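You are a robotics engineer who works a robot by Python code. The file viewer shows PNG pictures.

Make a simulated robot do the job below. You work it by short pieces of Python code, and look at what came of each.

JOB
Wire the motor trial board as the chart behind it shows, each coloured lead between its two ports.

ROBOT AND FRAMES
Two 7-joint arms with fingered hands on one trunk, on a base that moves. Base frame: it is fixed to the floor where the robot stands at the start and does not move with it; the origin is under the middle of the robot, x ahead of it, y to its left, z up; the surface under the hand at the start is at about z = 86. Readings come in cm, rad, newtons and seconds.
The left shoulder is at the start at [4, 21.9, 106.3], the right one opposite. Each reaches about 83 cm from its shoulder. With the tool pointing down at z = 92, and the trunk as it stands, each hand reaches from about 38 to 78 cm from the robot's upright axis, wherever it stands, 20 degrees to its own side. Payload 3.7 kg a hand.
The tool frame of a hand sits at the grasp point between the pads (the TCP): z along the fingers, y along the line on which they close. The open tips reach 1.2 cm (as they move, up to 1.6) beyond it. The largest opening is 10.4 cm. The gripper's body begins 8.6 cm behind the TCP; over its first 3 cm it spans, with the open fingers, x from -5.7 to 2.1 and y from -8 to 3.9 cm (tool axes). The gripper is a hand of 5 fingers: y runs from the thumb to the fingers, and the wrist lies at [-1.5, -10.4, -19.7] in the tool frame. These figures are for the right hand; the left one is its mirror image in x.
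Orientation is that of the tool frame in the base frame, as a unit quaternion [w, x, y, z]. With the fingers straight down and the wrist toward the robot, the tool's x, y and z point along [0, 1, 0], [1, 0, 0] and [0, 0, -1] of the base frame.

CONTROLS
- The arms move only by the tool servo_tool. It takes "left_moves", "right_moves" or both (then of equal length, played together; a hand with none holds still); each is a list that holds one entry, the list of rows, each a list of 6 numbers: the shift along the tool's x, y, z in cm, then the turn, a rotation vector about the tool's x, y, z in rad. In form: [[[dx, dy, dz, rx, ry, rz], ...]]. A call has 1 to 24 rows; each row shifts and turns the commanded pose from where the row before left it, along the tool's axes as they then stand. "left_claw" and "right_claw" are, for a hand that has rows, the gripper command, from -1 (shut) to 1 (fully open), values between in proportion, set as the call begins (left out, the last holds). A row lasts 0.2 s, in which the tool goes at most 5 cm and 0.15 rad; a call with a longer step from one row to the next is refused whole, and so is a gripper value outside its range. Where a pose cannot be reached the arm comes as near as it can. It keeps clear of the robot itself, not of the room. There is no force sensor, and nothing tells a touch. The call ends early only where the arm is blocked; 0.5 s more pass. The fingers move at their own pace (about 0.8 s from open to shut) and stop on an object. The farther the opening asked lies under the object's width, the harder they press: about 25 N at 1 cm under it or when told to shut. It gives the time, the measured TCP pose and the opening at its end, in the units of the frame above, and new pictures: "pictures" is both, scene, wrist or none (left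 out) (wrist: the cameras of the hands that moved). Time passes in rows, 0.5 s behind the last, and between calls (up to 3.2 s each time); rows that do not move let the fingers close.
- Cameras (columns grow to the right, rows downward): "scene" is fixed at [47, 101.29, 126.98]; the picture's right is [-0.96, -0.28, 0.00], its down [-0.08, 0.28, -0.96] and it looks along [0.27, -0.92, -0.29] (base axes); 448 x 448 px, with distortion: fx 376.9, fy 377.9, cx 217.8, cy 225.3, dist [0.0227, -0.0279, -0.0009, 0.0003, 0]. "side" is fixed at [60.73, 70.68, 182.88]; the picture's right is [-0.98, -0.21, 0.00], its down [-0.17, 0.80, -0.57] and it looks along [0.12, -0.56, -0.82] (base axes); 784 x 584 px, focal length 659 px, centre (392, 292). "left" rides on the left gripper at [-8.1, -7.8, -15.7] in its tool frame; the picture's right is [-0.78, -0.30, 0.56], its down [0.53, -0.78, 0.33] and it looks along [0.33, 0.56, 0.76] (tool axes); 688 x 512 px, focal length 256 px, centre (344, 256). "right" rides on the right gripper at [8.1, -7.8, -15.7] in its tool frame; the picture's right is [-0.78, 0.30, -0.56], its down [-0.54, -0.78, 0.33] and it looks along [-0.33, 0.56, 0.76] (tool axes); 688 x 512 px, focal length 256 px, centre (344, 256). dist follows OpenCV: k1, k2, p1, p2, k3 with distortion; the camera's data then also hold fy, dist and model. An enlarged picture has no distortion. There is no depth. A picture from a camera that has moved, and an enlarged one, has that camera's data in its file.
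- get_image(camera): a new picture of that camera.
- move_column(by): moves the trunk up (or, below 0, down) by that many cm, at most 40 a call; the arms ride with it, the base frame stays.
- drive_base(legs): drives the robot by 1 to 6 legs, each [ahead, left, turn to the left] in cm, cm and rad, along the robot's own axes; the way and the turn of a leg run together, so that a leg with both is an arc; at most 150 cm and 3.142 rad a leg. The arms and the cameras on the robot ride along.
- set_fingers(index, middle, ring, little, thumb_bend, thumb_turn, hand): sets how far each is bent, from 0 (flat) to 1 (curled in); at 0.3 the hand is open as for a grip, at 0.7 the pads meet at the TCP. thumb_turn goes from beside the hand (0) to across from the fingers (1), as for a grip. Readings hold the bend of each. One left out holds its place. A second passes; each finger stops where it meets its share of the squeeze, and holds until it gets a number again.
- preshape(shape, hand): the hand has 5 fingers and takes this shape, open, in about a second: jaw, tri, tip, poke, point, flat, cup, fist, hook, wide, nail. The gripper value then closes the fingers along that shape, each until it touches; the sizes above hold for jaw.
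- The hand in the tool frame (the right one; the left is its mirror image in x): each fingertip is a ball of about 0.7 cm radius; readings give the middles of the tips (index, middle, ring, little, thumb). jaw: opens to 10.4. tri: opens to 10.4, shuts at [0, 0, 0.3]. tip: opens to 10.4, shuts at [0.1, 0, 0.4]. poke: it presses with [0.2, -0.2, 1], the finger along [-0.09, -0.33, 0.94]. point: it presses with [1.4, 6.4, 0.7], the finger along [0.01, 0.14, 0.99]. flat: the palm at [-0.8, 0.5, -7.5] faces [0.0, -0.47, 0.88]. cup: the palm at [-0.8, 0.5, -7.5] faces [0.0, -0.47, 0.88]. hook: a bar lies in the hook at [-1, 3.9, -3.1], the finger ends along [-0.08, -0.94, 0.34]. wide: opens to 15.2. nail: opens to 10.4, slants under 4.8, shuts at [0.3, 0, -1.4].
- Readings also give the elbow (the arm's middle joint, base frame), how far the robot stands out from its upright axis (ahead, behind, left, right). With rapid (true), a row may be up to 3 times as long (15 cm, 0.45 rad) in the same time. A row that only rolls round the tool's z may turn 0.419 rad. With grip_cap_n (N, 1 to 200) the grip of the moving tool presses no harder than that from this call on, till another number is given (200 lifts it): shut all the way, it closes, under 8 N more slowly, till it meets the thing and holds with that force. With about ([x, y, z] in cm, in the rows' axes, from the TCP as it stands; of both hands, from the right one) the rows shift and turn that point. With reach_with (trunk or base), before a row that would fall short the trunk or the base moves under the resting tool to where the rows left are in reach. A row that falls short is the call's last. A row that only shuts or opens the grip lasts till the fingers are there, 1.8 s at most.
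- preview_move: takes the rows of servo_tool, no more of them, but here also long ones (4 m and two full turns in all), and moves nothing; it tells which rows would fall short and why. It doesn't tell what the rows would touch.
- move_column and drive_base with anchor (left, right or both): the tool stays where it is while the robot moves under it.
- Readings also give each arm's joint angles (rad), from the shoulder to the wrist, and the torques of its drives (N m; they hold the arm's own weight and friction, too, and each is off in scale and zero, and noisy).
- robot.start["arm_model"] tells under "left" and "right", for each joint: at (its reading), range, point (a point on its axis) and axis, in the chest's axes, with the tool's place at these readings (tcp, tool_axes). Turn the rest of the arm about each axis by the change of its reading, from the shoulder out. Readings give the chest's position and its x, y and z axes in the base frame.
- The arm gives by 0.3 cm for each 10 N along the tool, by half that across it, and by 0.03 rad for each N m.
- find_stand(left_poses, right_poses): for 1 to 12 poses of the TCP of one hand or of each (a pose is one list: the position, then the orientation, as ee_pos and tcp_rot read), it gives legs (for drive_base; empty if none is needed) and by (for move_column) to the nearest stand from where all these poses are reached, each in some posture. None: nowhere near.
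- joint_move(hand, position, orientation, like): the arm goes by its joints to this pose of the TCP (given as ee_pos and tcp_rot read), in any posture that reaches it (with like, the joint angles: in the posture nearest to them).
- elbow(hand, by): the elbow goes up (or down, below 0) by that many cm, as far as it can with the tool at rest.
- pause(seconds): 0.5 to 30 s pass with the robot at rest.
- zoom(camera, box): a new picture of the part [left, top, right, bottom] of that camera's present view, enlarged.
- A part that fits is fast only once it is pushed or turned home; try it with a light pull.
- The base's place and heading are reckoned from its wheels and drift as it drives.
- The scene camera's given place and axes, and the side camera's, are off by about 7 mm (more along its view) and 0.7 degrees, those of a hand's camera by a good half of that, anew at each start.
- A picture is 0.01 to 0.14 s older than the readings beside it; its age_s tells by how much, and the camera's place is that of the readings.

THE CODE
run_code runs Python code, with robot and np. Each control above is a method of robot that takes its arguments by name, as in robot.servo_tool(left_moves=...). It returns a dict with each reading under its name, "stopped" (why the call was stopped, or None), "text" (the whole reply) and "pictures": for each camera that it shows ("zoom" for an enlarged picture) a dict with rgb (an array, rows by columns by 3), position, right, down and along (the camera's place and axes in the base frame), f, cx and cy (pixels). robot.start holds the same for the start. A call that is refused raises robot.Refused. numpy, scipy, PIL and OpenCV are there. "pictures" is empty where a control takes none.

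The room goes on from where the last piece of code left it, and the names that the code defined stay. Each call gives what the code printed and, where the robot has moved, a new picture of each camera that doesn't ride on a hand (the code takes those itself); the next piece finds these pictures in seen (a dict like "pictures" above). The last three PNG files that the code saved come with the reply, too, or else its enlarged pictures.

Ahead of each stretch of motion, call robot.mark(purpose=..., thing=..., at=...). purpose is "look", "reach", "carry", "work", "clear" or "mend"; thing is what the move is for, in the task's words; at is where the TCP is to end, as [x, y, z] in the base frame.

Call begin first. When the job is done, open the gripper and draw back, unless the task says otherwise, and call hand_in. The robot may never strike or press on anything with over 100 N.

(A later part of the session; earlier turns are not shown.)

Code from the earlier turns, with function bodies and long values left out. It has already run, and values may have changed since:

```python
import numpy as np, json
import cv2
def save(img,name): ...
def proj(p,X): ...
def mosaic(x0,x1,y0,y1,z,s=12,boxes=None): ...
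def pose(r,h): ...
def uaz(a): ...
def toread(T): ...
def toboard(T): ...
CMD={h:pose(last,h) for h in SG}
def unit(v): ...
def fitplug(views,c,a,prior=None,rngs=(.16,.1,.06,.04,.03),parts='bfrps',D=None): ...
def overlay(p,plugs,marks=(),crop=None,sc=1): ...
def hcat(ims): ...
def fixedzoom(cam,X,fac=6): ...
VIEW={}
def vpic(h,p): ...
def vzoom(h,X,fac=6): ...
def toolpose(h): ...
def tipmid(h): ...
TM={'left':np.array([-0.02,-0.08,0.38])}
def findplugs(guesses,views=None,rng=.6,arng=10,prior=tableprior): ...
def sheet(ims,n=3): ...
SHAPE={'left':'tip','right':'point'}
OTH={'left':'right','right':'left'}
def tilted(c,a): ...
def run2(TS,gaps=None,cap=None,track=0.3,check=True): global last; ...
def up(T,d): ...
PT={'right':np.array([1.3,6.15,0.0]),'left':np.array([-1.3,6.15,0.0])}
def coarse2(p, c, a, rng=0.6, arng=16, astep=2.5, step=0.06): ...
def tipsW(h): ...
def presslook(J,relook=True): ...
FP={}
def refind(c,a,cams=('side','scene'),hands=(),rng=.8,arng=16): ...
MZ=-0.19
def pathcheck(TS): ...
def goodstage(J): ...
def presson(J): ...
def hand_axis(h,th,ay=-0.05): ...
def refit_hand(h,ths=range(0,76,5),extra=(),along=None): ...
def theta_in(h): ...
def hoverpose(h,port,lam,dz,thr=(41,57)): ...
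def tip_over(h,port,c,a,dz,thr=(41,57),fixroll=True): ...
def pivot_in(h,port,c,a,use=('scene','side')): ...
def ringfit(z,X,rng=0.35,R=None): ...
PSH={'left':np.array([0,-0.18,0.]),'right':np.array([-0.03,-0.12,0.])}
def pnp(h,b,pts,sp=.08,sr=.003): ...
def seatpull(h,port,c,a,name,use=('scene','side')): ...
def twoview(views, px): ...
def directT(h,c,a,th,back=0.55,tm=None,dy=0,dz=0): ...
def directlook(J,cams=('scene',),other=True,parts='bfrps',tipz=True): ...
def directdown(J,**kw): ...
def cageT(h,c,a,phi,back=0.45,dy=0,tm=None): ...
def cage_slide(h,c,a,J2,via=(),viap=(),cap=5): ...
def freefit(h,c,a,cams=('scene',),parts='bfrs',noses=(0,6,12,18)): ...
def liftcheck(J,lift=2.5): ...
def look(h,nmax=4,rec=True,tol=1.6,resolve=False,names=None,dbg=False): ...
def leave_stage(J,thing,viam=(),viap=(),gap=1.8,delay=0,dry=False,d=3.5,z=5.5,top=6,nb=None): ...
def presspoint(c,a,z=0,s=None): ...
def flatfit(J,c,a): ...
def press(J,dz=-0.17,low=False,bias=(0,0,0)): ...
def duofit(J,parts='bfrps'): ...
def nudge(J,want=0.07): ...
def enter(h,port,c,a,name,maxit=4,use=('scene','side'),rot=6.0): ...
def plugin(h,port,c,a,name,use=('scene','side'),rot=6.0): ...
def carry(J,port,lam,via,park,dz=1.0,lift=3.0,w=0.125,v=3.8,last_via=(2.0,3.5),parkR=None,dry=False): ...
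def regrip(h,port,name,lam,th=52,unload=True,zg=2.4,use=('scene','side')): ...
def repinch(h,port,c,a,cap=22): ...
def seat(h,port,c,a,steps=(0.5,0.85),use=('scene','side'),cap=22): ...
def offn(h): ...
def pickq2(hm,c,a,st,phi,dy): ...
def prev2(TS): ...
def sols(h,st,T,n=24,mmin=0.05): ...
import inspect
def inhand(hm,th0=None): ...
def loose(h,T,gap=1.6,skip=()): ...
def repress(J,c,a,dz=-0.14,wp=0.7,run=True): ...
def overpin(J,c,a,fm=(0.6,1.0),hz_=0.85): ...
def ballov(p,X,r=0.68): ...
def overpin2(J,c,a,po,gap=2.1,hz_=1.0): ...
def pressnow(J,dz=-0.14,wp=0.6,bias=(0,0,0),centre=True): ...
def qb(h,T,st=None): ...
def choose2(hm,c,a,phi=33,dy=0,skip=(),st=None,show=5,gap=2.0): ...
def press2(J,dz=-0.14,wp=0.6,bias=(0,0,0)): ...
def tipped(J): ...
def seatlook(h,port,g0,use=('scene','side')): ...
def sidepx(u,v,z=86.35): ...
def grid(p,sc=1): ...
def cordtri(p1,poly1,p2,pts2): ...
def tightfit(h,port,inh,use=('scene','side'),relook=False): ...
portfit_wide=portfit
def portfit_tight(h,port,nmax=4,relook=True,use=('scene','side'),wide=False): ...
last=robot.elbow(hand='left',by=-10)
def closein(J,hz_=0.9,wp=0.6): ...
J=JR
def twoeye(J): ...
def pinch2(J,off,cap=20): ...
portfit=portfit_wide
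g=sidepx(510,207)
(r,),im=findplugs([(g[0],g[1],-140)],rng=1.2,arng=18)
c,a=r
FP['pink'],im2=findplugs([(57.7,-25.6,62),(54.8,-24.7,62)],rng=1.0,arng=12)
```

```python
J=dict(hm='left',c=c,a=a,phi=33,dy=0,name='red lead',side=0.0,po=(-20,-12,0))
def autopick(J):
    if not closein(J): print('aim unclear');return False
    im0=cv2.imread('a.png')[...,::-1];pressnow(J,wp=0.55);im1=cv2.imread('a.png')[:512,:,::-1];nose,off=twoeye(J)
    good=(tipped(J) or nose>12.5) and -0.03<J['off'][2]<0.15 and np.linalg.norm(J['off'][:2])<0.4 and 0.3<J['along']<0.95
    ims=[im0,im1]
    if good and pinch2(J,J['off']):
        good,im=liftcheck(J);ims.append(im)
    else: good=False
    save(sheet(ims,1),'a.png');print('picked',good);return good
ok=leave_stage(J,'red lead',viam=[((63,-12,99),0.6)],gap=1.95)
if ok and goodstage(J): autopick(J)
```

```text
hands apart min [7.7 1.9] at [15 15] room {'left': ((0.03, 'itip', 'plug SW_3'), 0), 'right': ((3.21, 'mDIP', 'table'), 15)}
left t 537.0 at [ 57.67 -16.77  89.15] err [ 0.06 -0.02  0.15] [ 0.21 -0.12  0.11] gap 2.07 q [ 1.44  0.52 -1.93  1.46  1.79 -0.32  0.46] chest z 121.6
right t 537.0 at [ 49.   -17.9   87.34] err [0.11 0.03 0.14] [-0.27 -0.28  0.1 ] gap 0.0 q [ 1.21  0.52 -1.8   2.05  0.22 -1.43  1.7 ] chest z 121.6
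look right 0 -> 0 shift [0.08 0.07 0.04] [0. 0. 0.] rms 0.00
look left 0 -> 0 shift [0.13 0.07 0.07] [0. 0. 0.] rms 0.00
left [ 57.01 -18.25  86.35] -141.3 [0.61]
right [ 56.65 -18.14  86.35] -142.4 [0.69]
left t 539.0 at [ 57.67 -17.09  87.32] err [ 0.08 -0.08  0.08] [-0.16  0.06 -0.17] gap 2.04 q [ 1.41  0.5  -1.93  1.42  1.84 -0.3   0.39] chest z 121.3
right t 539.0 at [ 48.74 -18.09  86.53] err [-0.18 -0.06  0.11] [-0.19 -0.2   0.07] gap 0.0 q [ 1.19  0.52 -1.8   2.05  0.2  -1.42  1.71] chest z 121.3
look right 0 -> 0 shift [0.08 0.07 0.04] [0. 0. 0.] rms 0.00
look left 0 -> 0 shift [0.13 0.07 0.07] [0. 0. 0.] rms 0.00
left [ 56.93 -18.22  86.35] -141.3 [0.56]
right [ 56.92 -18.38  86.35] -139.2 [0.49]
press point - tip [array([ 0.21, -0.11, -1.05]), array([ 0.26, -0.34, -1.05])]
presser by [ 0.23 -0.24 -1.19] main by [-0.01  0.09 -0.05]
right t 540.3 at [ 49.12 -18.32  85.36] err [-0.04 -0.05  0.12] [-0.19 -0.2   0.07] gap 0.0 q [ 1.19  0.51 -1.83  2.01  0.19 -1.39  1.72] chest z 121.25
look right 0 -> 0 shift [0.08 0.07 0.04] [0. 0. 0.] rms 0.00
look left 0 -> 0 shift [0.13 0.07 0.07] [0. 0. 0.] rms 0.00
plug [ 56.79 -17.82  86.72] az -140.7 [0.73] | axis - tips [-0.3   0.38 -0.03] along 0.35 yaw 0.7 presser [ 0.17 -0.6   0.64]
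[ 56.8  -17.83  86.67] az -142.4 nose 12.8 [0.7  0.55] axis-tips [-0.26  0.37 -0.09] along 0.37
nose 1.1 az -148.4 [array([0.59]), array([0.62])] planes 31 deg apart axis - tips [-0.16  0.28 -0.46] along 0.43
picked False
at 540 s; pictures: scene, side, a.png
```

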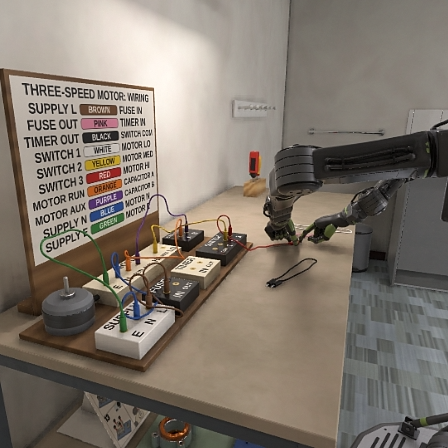

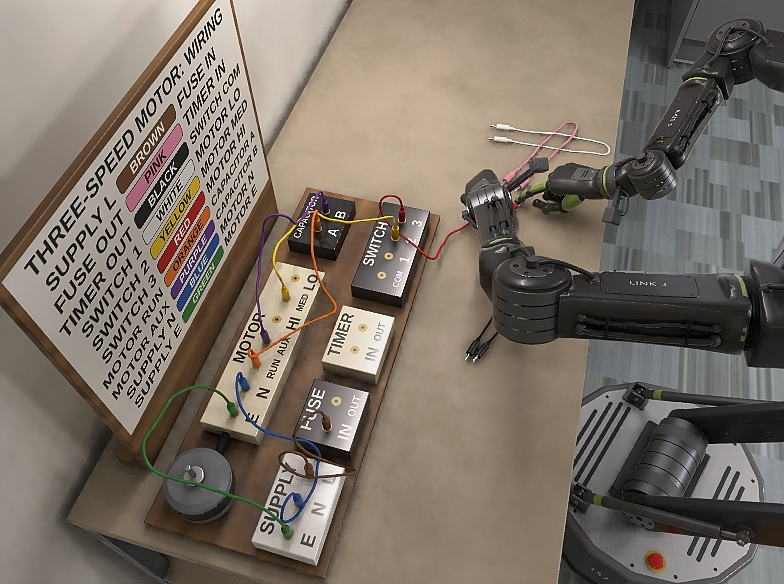

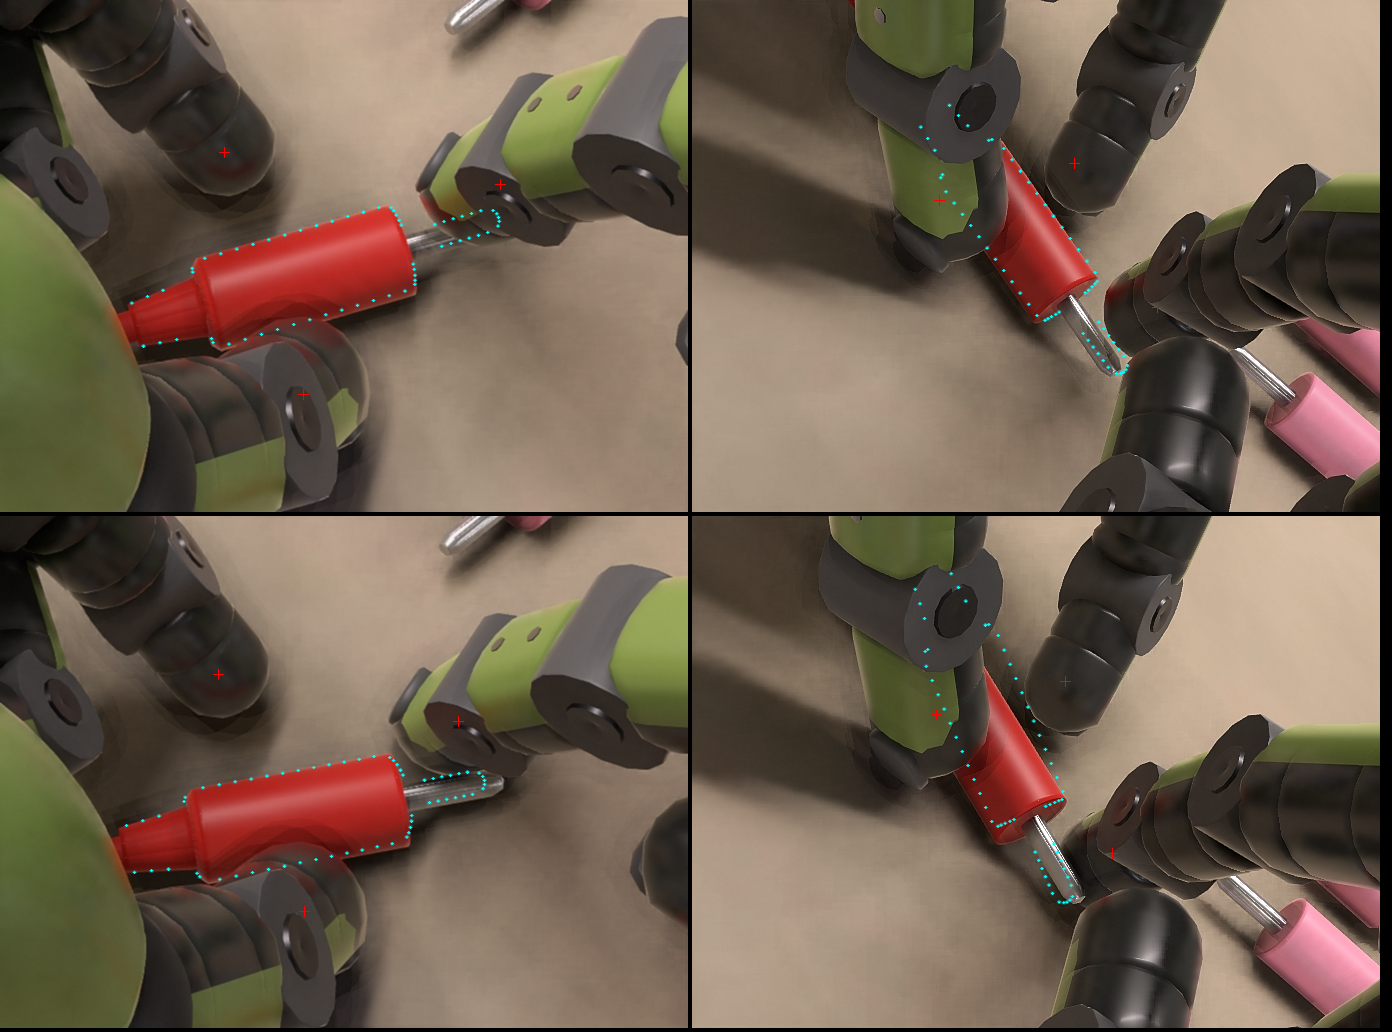

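```python
def backbias(J,b=0.15):
    hp=OTH[J['hm']];a=J['fit'][J['hm']][1];n=np.cross([0,0,1.],unit(a*[1,1,0]));o=VIEW[hp]['o']-J['fit'][hp][0];return n*np.sign(n@o)*b
overpin(J,np.array([56.85,-17.98,86.35]),uaz(-146),fm=(0.8,0.5),hz_=0.85);print(backbias(J))
```

```text
presser by [-0.39  0.49  0.94] main by [-0.05  0.24 -0.08]
right t 541.3 at [ 48.78 -17.83  86.23] err [ 0.02 -0.05  0.06] [-0.19 -0.2   0.07] gap 0.0 q [ 1.2   0.51 -1.81  2.04  0.2  -1.42  1.72] chest z 121.26
left t 541.3 at [ 57.62 -16.99  87.15] err [ 0.08 -0.22 -0.02] [-0.16  0.06 -0.17] gap 1.86 q [ 1.41  0.51 -1.93  1.42  1.84 -0.3   0.39] chest z 121.26
look right 0 -> 0 shift [0.08 0.07 0.04] [0. 0. 0.] rms 0.00
look left 0 -> 0 shift [0.13 0.07 0.07] [0. 0. 0.] rms 0.00
left [ 57.01 -18.22  86.35] -143.6 [0.48]
right [ 57.08 -18.32  86.34] -146.5 [0.57]
left press point - tip [ 0.46 -0.4  -0.87]
right press point - tip [ 0.47 -0.4  -0.87]
main: plug - tips [-0.31 -0.26 -0.46]
[-0.09  0.12 -0.  ]
at 541 s; pictures: scene, side, a.png
```

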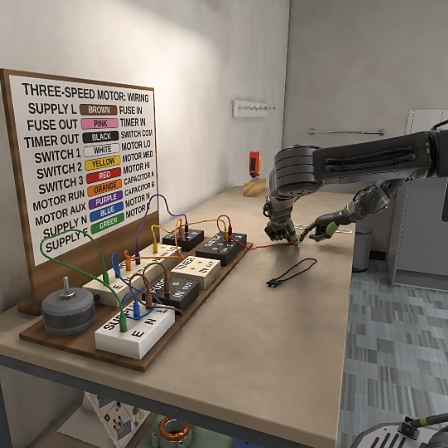

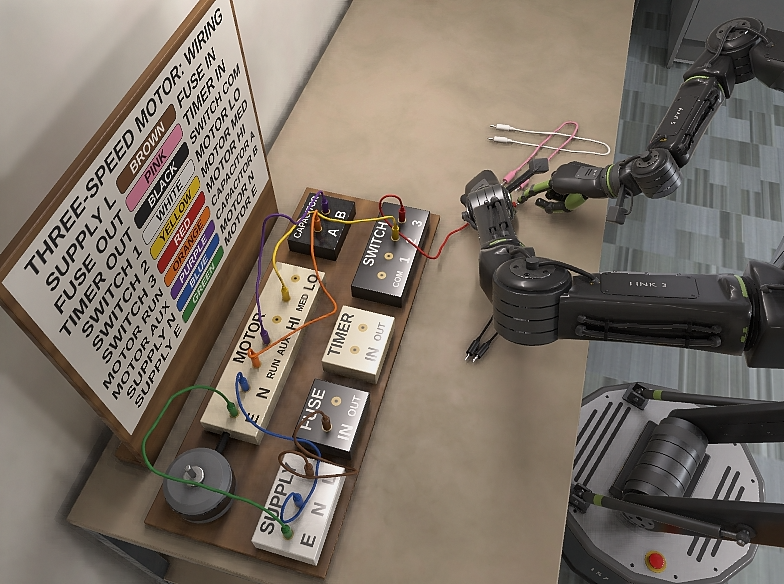

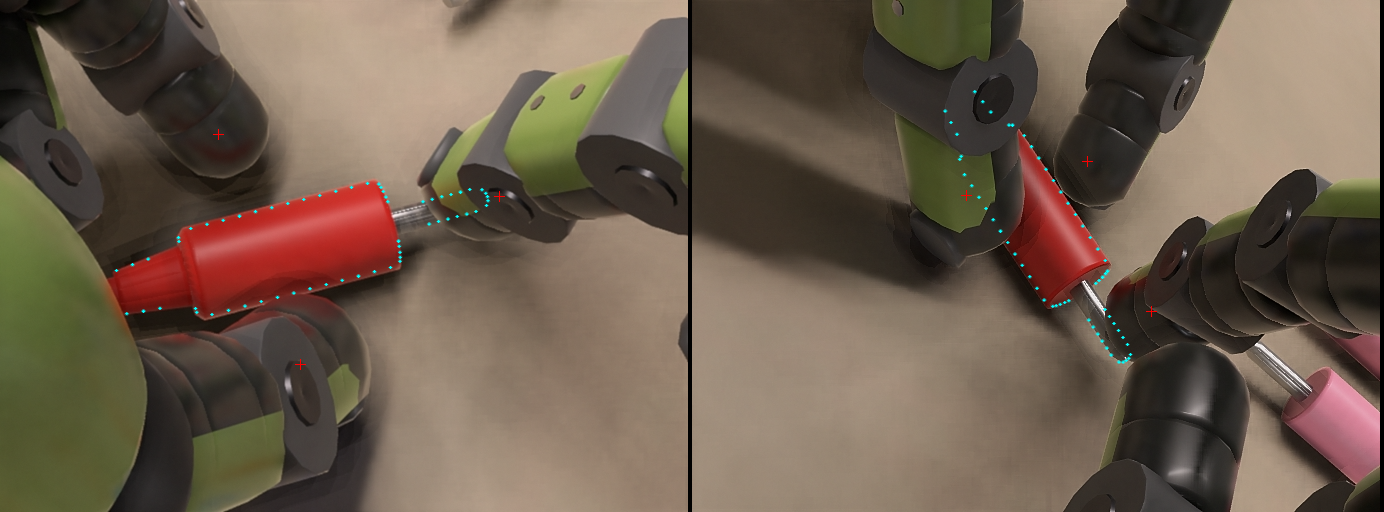

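```python
def finish(J,b=0.18,s=0.13):
    im0=cv2.imread('a.png')[...,::-1];pressnow(J,wp=0.55,bias=backbias(J,b)+s*unit(J['fit'][J['hm']][1]*[1,1,0]));im1=cv2.imread('a.png')[:512,:,::-1];nose,off=twoeye(J)
    good=(nose>12 or (tipped(J) and nose>9)) and -0.035<J['off'][2]<0.15 and np.linalg.norm(J['off'][:2])<0.4 and 0.3<J['along']<0.95
    ims=[im0,im1]
    if good and pinch2(J,J['off']):
        good,im=liftcheck(J);ims.append(im)
    else: good=False
    save(sheet(ims,1),'a.png');print('picked',good);return good
def autopick(J):
    if not closein(J): print('aim unclear');return False
    return finish(J)
finish(J)
```

```text
presser by [ 0.25 -0.33 -1.01] main by [ 0.13  0.07 -0.05]
right t 543.0 at [ 48.95 -18.16  85.15] err [-0.07 -0.05 -0.01] [-0.01 -0.24 -0.16] gap 0.0 q [ 1.18  0.51 -1.82  2.01  0.18 -1.4   1.72] chest z 121.26
left t 543.0 at [ 57.69 -16.82  87.26] err [ 0.01 -0.12  0.14] [-0.28  0.05 -0.1 ] gap 2.09 q [ 1.4   0.51 -1.92  1.42  1.84 -0.31  0.38] chest z 121.26
look right 0 -> 0 shift [0.08 0.07 0.04] [0. 0. 0.] rms 0.00
look left 0 -> 0 shift [0.13 0.07 0.07] [0. 0. 0.] rms 0.00
plug [ 56.91 -17.61  86.72] az -141.4 [0.7] | axis - tips [-0.21  0.34 -0.15] along 0.48 yaw 0.1 presser [-0.02 -0.73  0.25]
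[ 56.95 -17.83  86.25] az -148.8 nose -0.7 [0.73 0.57] axis-tips [-0.08  0.11 -0.77] along 0.53
nose 0.9 az -149.4 [array([0.61]), array([0.61])] planes 31 deg apart axis - tips [-0.11  0.21 -0.62] along 0.50
picked False
at 543 s; pictures: scene, side, a.png
```

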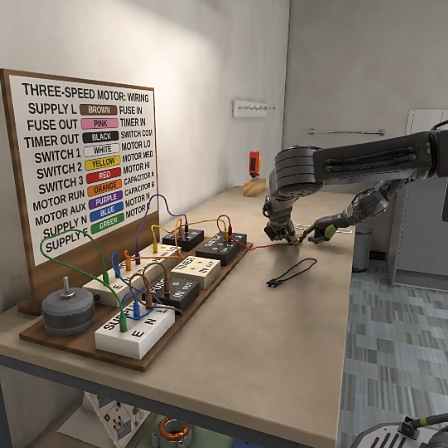

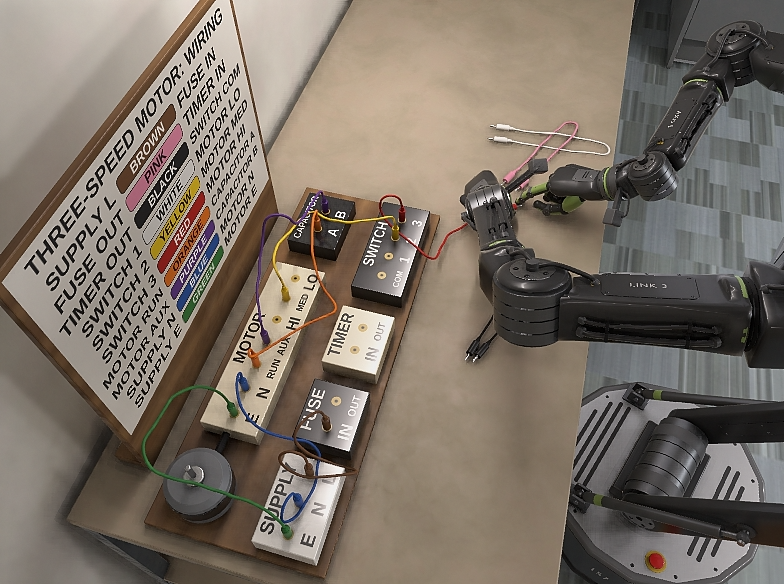

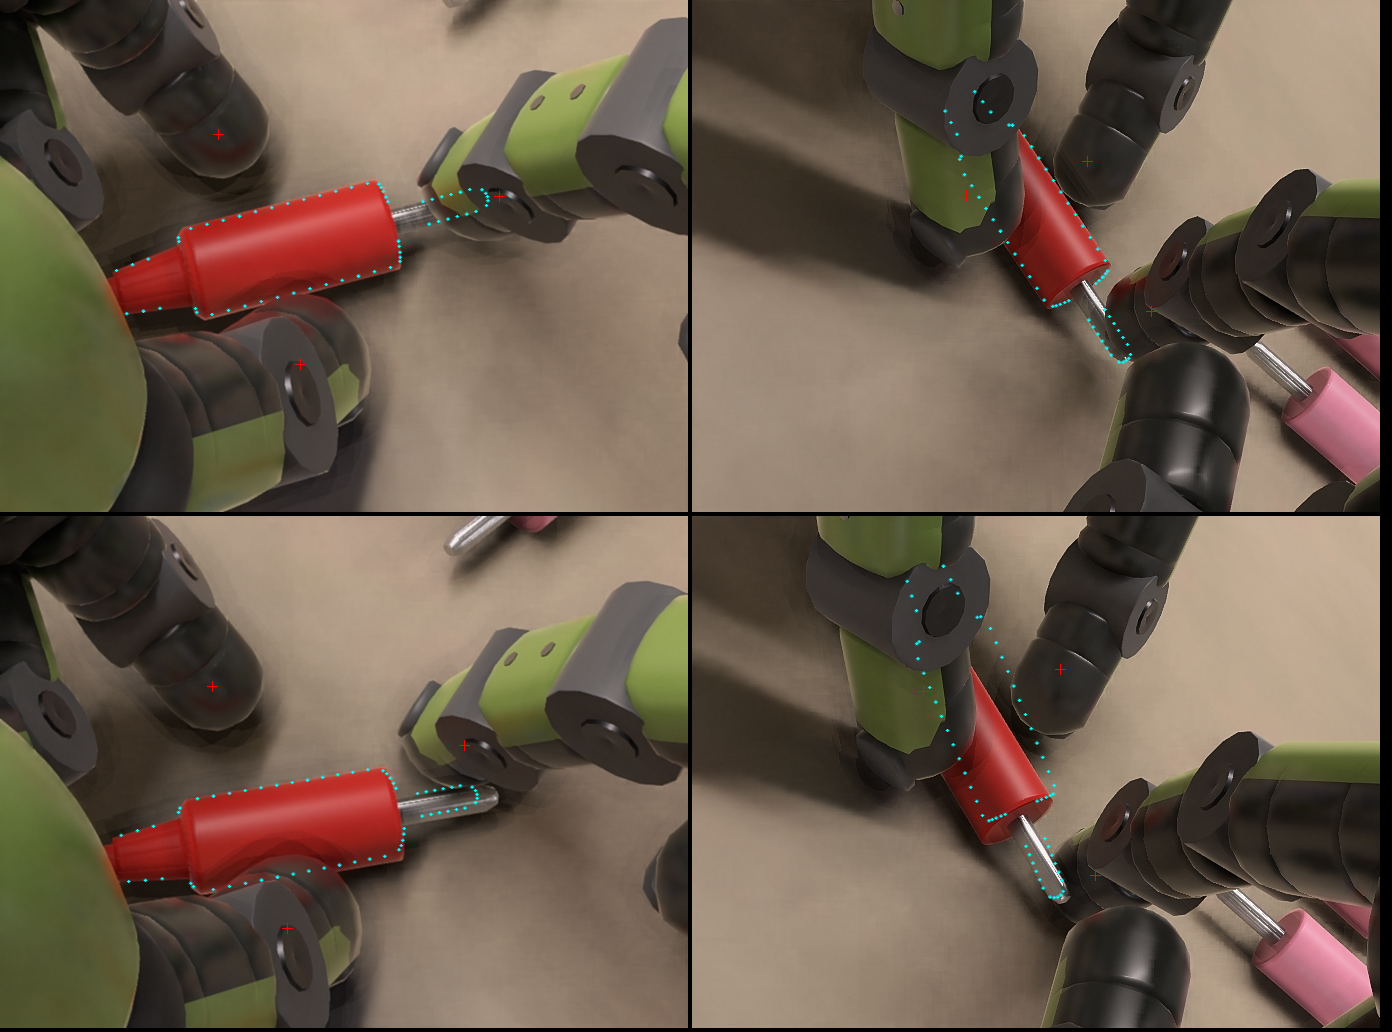

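```python
print(np.array(last['right_fingertips'][0]),PT['right'],tipsW('right')[0],last['right_bend'])
print(toolpose('right')[0],toboard(pose(last,'right'))[0],toolpose('left')[0],tipsW('left')[::4])
X=tipsW('right')[0];ims=[]
flatfit(J,np.array([56.93,-17.85,86.35]),uaz(-149))
for k in ('left','right'):
    z=vzoom(k,X-J['a']*1.0,6)
    for Y in (X,tipsW('left')[0],tipsW('left')[4]): z=ballov(z,Y)
    ims.append(overlay(z,[J['fit'][k][:2]]))
for k in ('scene','side'):
    z=fixedzoom(k,X)
    for Y in (X,tipsW('left')[0],tipsW('left')[4]): z=ballov(z,Y)
    ims.append(overlay(z,[J['fit']['left'][:2]],crop=(X,200),sc=3.4 if k=='scene' else 2.5))
save(sheet(ims,2),'a.png')
```

```text
[1.33 6.29 0.07] [ 1.35  6.23 -0.05] [ 55.17 -19.72  86.32] [0.28, 1.0, 1.0, 1.0, 0.98, 0.88]
[ 48.92 -18.87  85.05] [ 48.72 -18.93  85.  ] [ 57.66 -17.58  87.27] [array([ 58.52, -19.06,  86.93]), array([ 56.44, -16.27,  87.08])]
left [ 56.92 -17.74  86.35] -149.6 [0.7]
right [ 56.74 -17.63  86.35] -151.1 [0.67]
at 543 s; pictures: a.png
```

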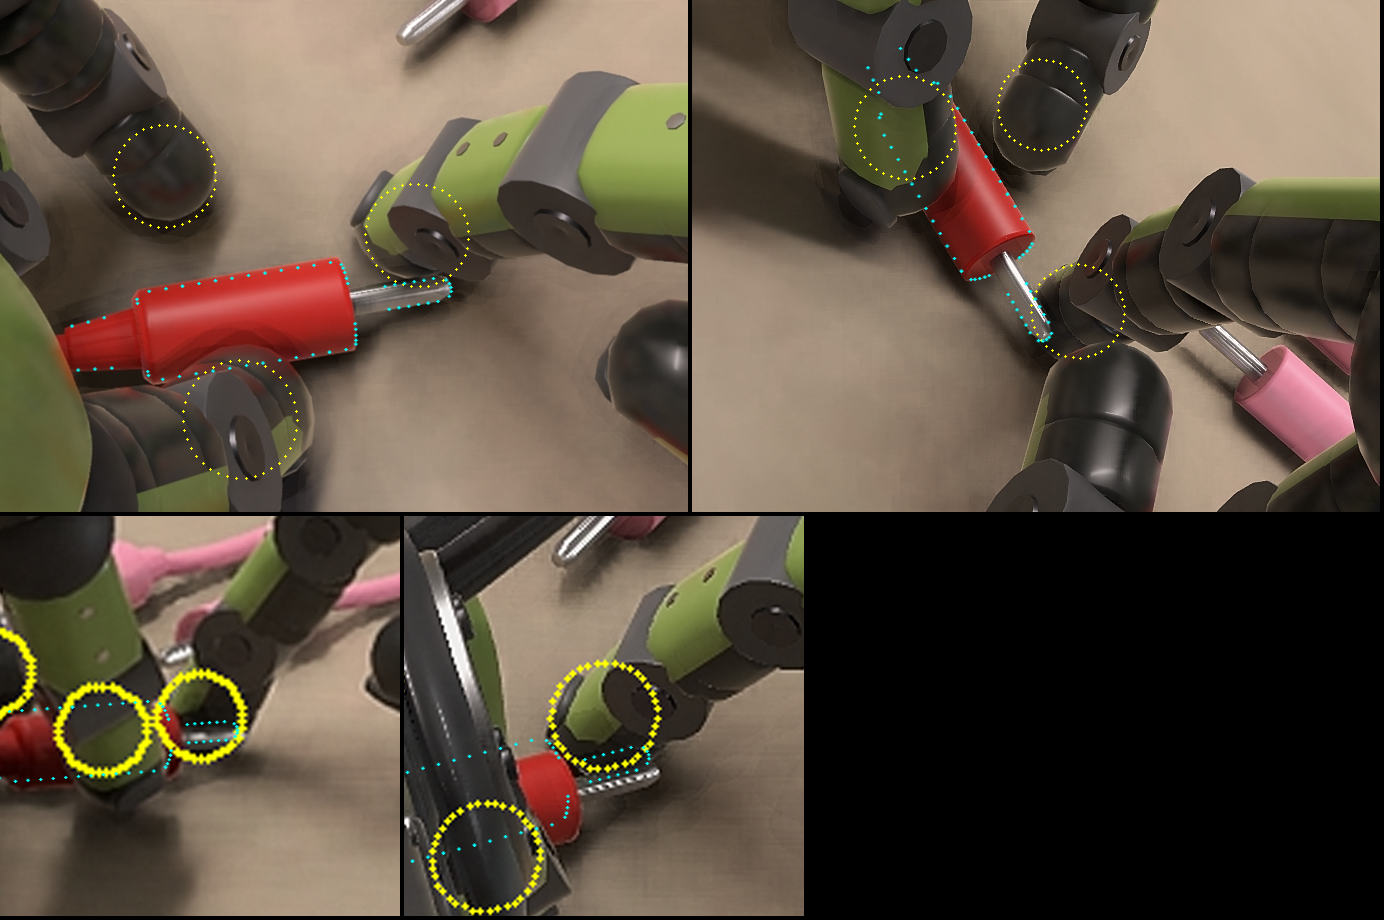

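```python
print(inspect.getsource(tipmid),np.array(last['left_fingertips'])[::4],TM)
PT['right']=np.array([1.40,6.22,-0.01])
def tipsW(h):
    T=toolpose(h);F=[np.array(f) for f in last[h+'_fingertips']]
    if SHAPE[h]=='point': F[0]=0.75*PT[h]+0.25*F[0]
    return [T[0]+T[1]@f for f in F]
ce=np.array([56.95,-18.1,86.35]);ae=uaz(-146);n=np.array([-0.56,0.83,0])
overpin(J,ce+0.3*n,ae,fm=(0.0,0.5),hz_=0.8)
```

```text
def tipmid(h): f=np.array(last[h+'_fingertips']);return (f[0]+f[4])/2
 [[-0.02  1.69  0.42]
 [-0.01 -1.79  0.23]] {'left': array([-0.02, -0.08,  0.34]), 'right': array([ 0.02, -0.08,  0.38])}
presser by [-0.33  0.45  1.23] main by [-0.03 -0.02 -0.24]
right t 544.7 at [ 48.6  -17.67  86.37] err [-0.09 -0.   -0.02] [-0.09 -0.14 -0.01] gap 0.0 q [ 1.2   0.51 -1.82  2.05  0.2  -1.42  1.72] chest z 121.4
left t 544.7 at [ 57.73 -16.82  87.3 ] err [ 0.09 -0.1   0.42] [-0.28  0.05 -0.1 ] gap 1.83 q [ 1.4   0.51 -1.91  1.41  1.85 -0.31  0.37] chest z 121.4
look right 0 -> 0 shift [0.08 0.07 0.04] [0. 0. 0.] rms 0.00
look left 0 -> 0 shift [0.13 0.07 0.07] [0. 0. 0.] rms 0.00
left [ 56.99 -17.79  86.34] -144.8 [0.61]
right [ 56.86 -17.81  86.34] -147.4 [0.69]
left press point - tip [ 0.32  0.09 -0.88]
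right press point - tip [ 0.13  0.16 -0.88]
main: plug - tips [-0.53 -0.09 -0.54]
at 545 s; pictures: scene, side, a.png
```

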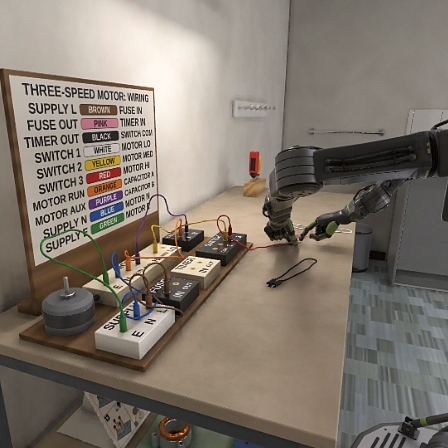

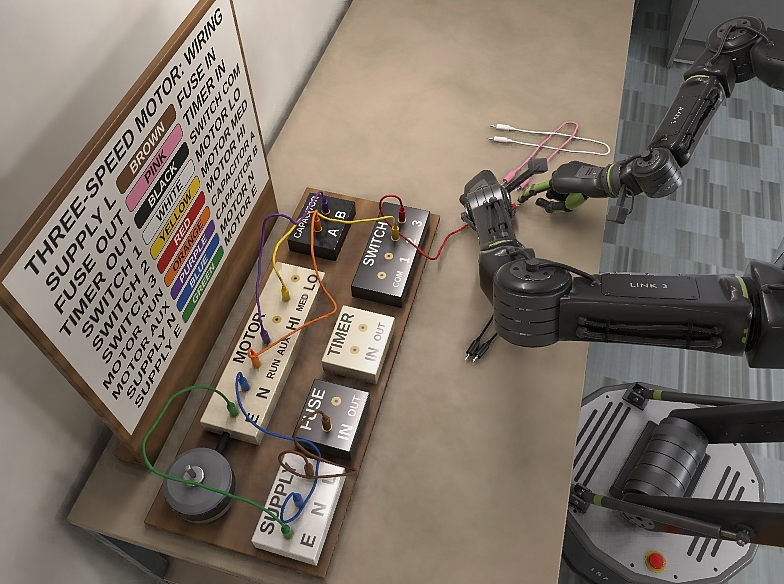

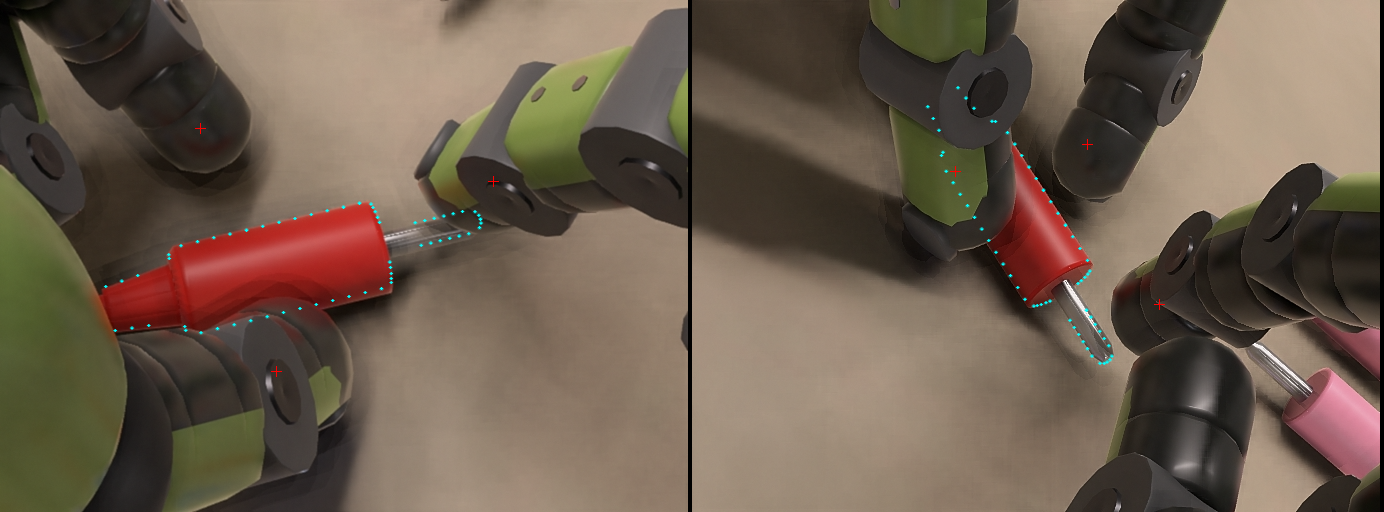

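```python
FP['white'],imw=findplugs([(60.54,-36.01,3),(60.52,-39.8,2)],rng=.5,arng=8)
cr,ar,imr=refind(np.array([56.9,-17.75,86.35]),uaz(-146),rng=.5,arng=8)
def plugpnp(h,L,apply=True,sig=0.3):
    v=vpic(h,VIEW[h]['b']);A=np.eye(3)*(0.04/sig)**2;b=np.zeros(3);ims=[];rs=[]
    for c,a in L:
        if (c-v['position'])@v['along']<3: continue
        uv=proj(v,c)
        if not(25<uv[0]<660 and 25<uv[1]<490): continue
        z=vzoom(h,c+.5*a,6);o=z['position'];d0=unit(c-o);cc,aa=coarse2(z,c,a,.6,6)
        cc,aa,inl=fitplug([z],cc,aa,rngs=(.1,.06,.04,.03),prior=lambda x,y:np.r_[(x-c)@d0/0.15,(y-a)/0.03])
        if inl[0]<0.5: continue
        d=unit(cc-o);M=np.eye(3)-np.outer(d,d);A+=M;b+=M@(c-o);rs.append((M,c-o,inl[0]));ims.append(overlay(z,[(cc,aa)],crop=(cc,170)))
    s=np.linalg.solve(A,b);print(h,len(rs),'shift',s,'+-',0.04*np.sqrt(np.diag(np.linalg.inv(A))),'res',[(round(float(np.linalg.norm(M@(e-s))),2),round(i,2)) for M,e,i in rs])
    if apply: PSH[h]=PSH[h]+s
    return s,ims
L=[(cr,ar)]+list(FP['pink'])+list(FP['white'])+list(FP['black'][:1])
ims=[]
for k in ('left','right'):
    s,im=plugpnp(k,L,apply=False);ims+=im
save(sheet(ims+[imr],5),'a.png')
```

```text
plug [ 60.54 -36.04  86.36] 3.5 [0.87 0.25]
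plug [ 60.53 -39.94  86.31] -0.7 [0.89 0.41]
plug [ 56.79 -17.55  86.34] -143.5 -0.01 [0.48 0.82]
left 5 shift [-0.19  0.18 -0.08] +- [0.02 0.05 0.06] res [(0.02, np.float64(0.59)), (0.04, np.float64(0.67)), (0.03, np.float64(0.77)), (0.02, np.float64(0.67)), (0.04, np.float64(0.64))]
right 2 shift [ 0.03  0.16 -0.08] +- [0.1 0.1 0.1] res [(0.01, np.float64(0.69)), (0.01, np.float64(0.57))]
at 545 s; pictures: a.png
```

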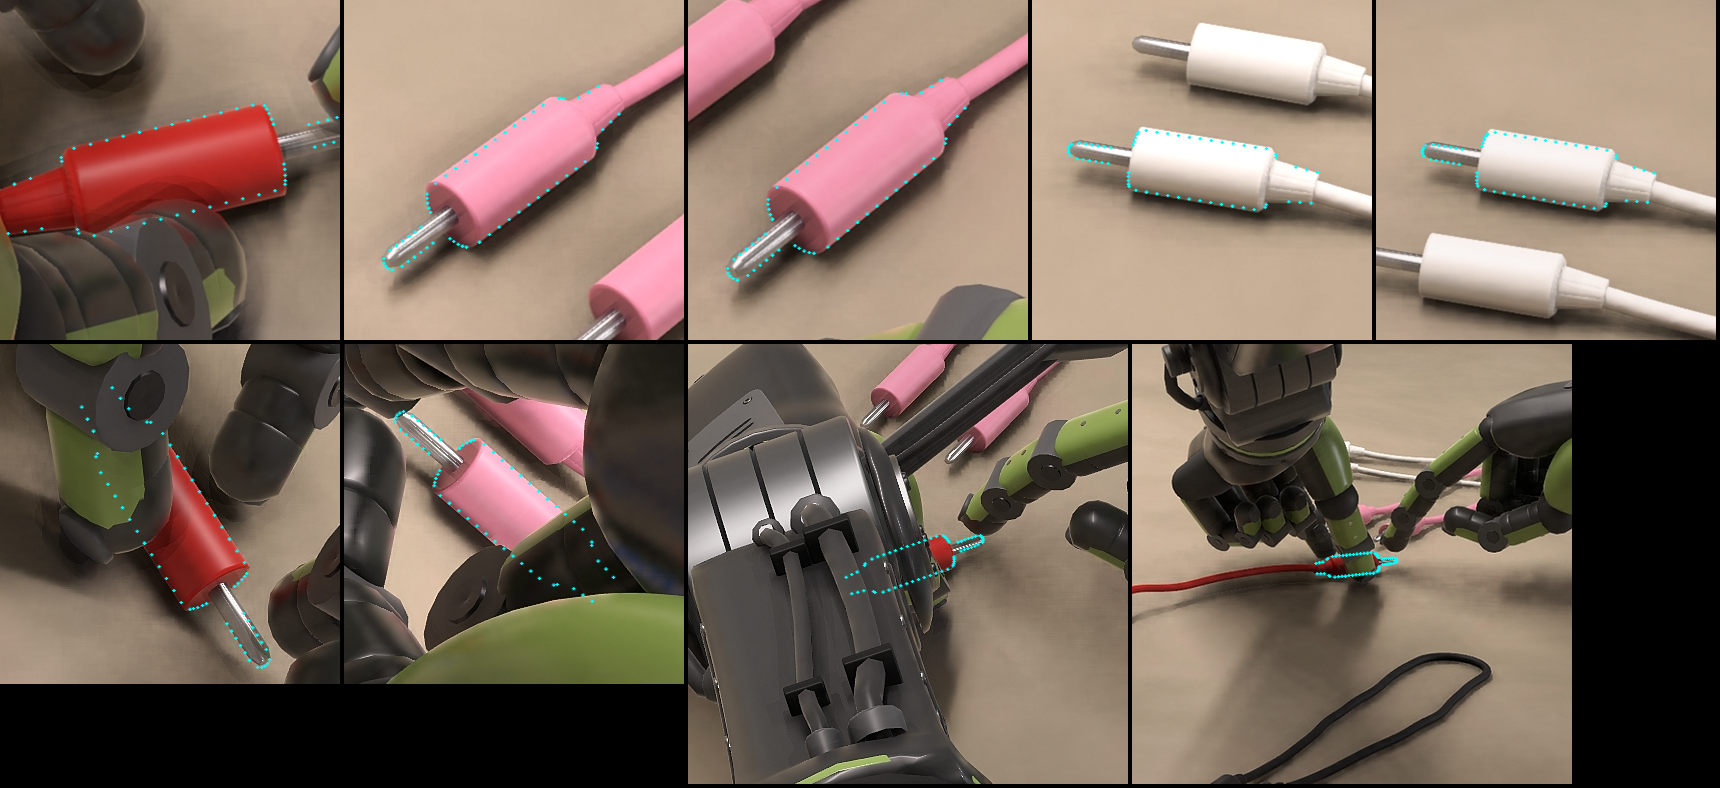

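```python
PSH['left']=PSH['left']+[-0.19,0.18,-0.08];PSH['right']=PSH['right']+[0.03,0.16,-0.08]
look('right',2,rec=False);look('left',3,rec=False);flatfit(J,cr,ar)
print([presspoint(*J['fit'][k][:2])-tipsW('right')[0] for k in ('left','right')])
def pressnow(J,dz=-0.14,wp=0.6,bias=(0,0,0),centre=True,mz=0):
    hm=J['hm'];hp=OTH[hm];cm,am,_=J['fit'][hm];cp,ap,_=J['fit'][hp]
    d=wp*presspoint(cp,ap,dz)+(1-wp)*presspoint(cm,am,dz)-tipsW(hp)[0]+bias;Cp=toboard(CMD[hp]);hh=d*[1,1,0]
    T=toolpose(hm);c2,a2=tilted(cm,am);dm=c2-0.8*a2+[0,0,MZ+mz]-(T[0]+T[1]@(0.5*tipmid(hm)+0.5*TM[hm]));print('presser by',d,'main by',dm)
    robot.mark(purpose='work',thing=J['name'],at=(Cp[0]+d).tolist())
    fs=((.7,0),(1,.05),(1,.25),(1,.5),(1,.75),(1,1)) if np.linalg.norm(hh)>0.3 or np.linalg.norm(dm)>0.3 else ((1,.1),(1,.35),(1,.7),(1,1))
    TS={hp:[toread(up(Cp,hh*f+[0,0,d[2]*g])) for f,g in fs]}
    if centre and np.linalg.norm(dm)>0.15: TS[hm]=[toread(up(toboard(CMD[hm]),dm*f)) for f in (.6,1)]
    run2(TS,track=0,check=False)
    J['tilt']=tilted(cm,am);presslook(J);im1=cv2.imread('a.png')[...,::-1]
    cc,aa,im=freefit(hm,*J['tilt'],cams=('scene',));save(sheet([im1,im],1),'a.png');J['free']=(cc,aa)
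def finish(J,b=0.22,s=0.1,mz=0):
    im0=cv2.imread('a.png')[...,::-1];pressnow(J,wp=0.55,bias=backbias(J,b)+s*unit(J['fit'][J['hm']][1]*[1,1,0]),mz=mz);im1=cv2.imread('a.png')[:512,:,::-1];nose,off=twoeye(J)
    good=(nose>12 or (tipped(J) and nose>9)) and -0.035<J['off'][2]<0.15 and np.linalg.norm(J['off'][:2])<0.4 and 0.3<J['along']<0.95
    ims=[im0,im1]
    if good and pinch2(J,J['off']):
        good,im=liftcheck(J);ims.append(im)
    else: good=False
    save(sheet(ims,1),'a.png');print('picked',good);return good
finish(J,b=0.3,s=0.08,mz=0.28)
```

```text
look right 0 -> 0 shift [ 0.11  0.23 -0.04] [0. 0. 0.] rms 0.00
look left 0 -> 0 shift [-0.06  0.25 -0.01] [0. 0. 0.] rms 0.00
left [ 56.79 -17.57  86.34] -144.6 [0.62]
right [ 56.8  -17.58  86.34] -146.7 [0.67]
[array([ 0.09,  0.14, -0.8 ]), array([ 0.05,  0.21, -0.8 ])]
presser by [-0.17  0.38 -0.94] main by [-0.07  0.26  0.24]
right t 546.3 at [ 48.52 -17.34  85.45] err [ 0.   -0.05  0.  ] [-0.06 -0.38  0.09] gap 0.0 q [ 1.18  0.5  -1.82  2.03  0.17 -1.42  1.73] chest z 121.4
left t 546.3 at [ 57.63 -16.75  87.41] err [ 0.06 -0.29  0.29] [-0.38  0.13  0.02] gap 1.77 q [ 1.4   0.52 -1.92  1.43  1.84 -0.3   0.38] chest z 121.4
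look right 0 -> 0 shift [ 0.11  0.23 -0.04] [0. 0. 0.] rms 0.00
look left 0 -> 0 shift [-0.06  0.25 -0.01] [0. 0. 0.] rms 0.00
plug [ 57.08 -17.75  86.72] az -131.6 [0.68] | axis - tips [ 0.07 -0.06 -0.01] along 0.42 yaw 9.4 presser [-0.9   0.65  0.46]
[ 57.16 -17.84  86.37] az -139.1 nose -1.3 [0.68 0.57] axis-tips [ 0.17 -0.21 -0.49] along 0.37
nose 0.8 az -137.9 [array([0.69]), array([0.51])] planes 34 deg apart axis - tips [ 0.19 -0.2  -0.47] along 0.40
picked False
at 548 s; pictures: scene, side, a.png
```

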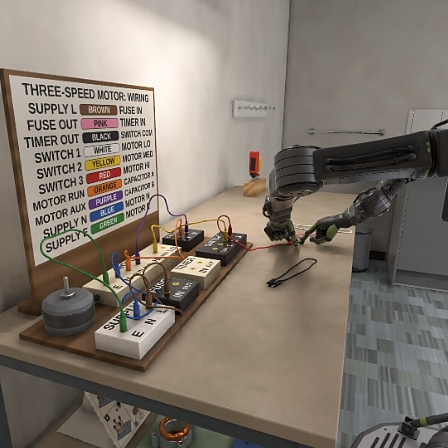

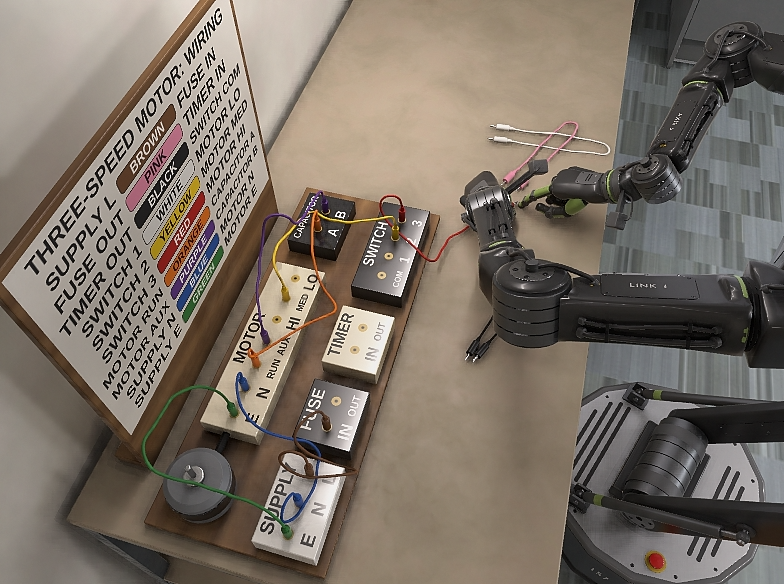

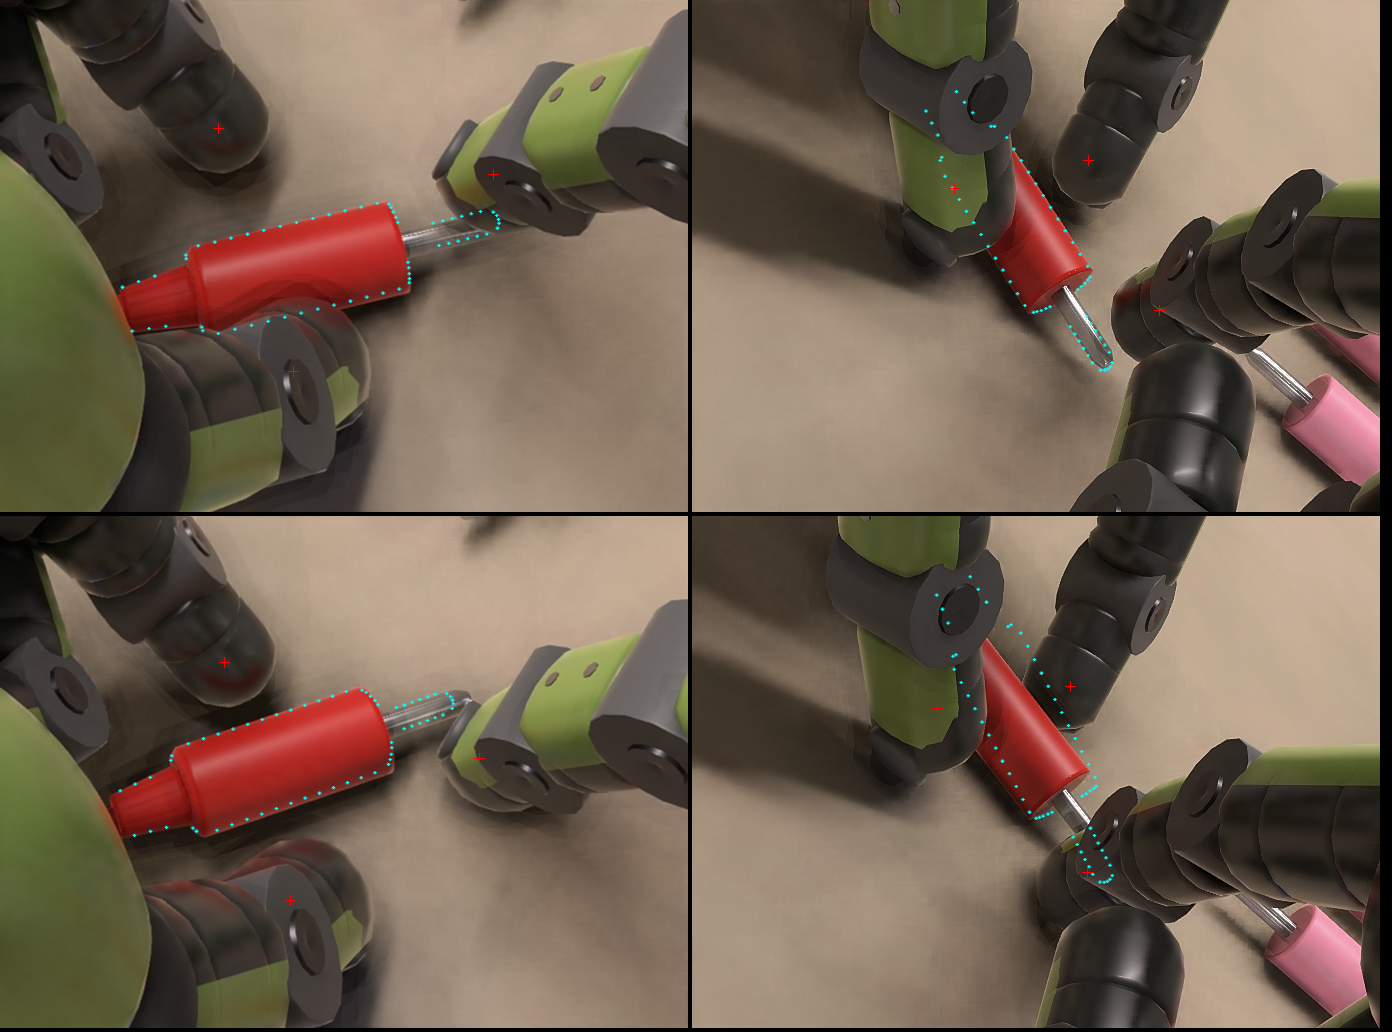

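```python
overpin(J,np.array([56.95,-17.75,86.35]),uaz(-141),fm=(0.5,1.0),hz_=0.8)
e=[presspoint(*J['fit'][k][:2])-tipsW('right')[0] for k in ('left','right')]
if np.linalg.norm(e[0]-e[1])<0.25 and min(J['fit'][k][2][0] for k in ('left','right'))>0.45: finish(J,b=0.12,s=0.05)
```

```text
presser by [ 0.37 -0.51  1.06] main by [ 0.11  0.04 -0.08]
right t 548.9 at [ 48.83 -17.83  86.48] err [-0.06 -0.04 -0.02] [-0.02 -0.23 -0.  ] gap 0.0 q [ 1.2   0.51 -1.8   2.04  0.21 -1.42  1.71] chest z 121.4
left t 548.9 at [ 57.67 -16.61  87.21] err [-0.01 -0.19  0.17] [-0.29  0.01 -0.24] gap 2.11 q [ 1.4   0.52 -1.91  1.42  1.84 -0.31  0.37] chest z 121.4
look right 0 -> 0 shift [ 0.11  0.23 -0.04] [0. 0. 0.] rms 0.00
look left 0 -> 0 shift [-0.06  0.25 -0.01] [0. 0. 0.] rms 0.00
left [ 57.23 -17.71  86.34] -137.9 [0.46]
right [ 57.39 -17.73  86.34] -139.7 [0.7]
left press point - tip [ 0.45 -0.25 -1.03]
right press point - tip [ 0.56 -0.21 -1.03]
main: plug - tips [-0.02 -0.48 -0.37]
presser by [ 0.39 -0.17 -1.17] main by [ 0.36 -0.1   0.05]
right t 550.6 at [ 49.16 -18.08  85.45] err [-0.12 -0.11  0.11] [-0.13 -0.46 -0.17] gap 9.59 q [ 1.19  0.5  -1.83  2.01  0.19 -1.39  1.72] chest z 121.37
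left t 550.6 at [ 57.87 -16.68  87.31] err [-0.17 -0.17  0.22] [-0.14  0.1  -0.03] gap 1.88 q [ 1.39  0.52 -1.9   1.41  1.86 -0.33  0.35] chest z 121.37
look right 0 -> 0 shift [ 0.11  0.23 -0.04] [0. 0. 0.] rms 0.00
look left 0 -> 0 shift [-0.06  0.25 -0.01] [0. 0. 0.] rms 0.00
plug [ 57.13 -17.82  86.72] az -139.7 [0.7] | axis - tips [-0.03 -0.06  0.21] along 0.76 yaw 1.6 presser [-0.11 -0.21  0.66]
[ 57.08 -17.81  86.72] az -139.6 nose 17.8 [0.73 0.57] axis-tips [-0.06 -0.04  0.23] along 0.78
nose 18.4 az -139.0 [array([0.62]), array([0.66])] planes 29 deg apart axis - tips [-0.07 -0.05  0.27] along 0.76
picked False
at 561 s; pictures: scene, side, a.png
```

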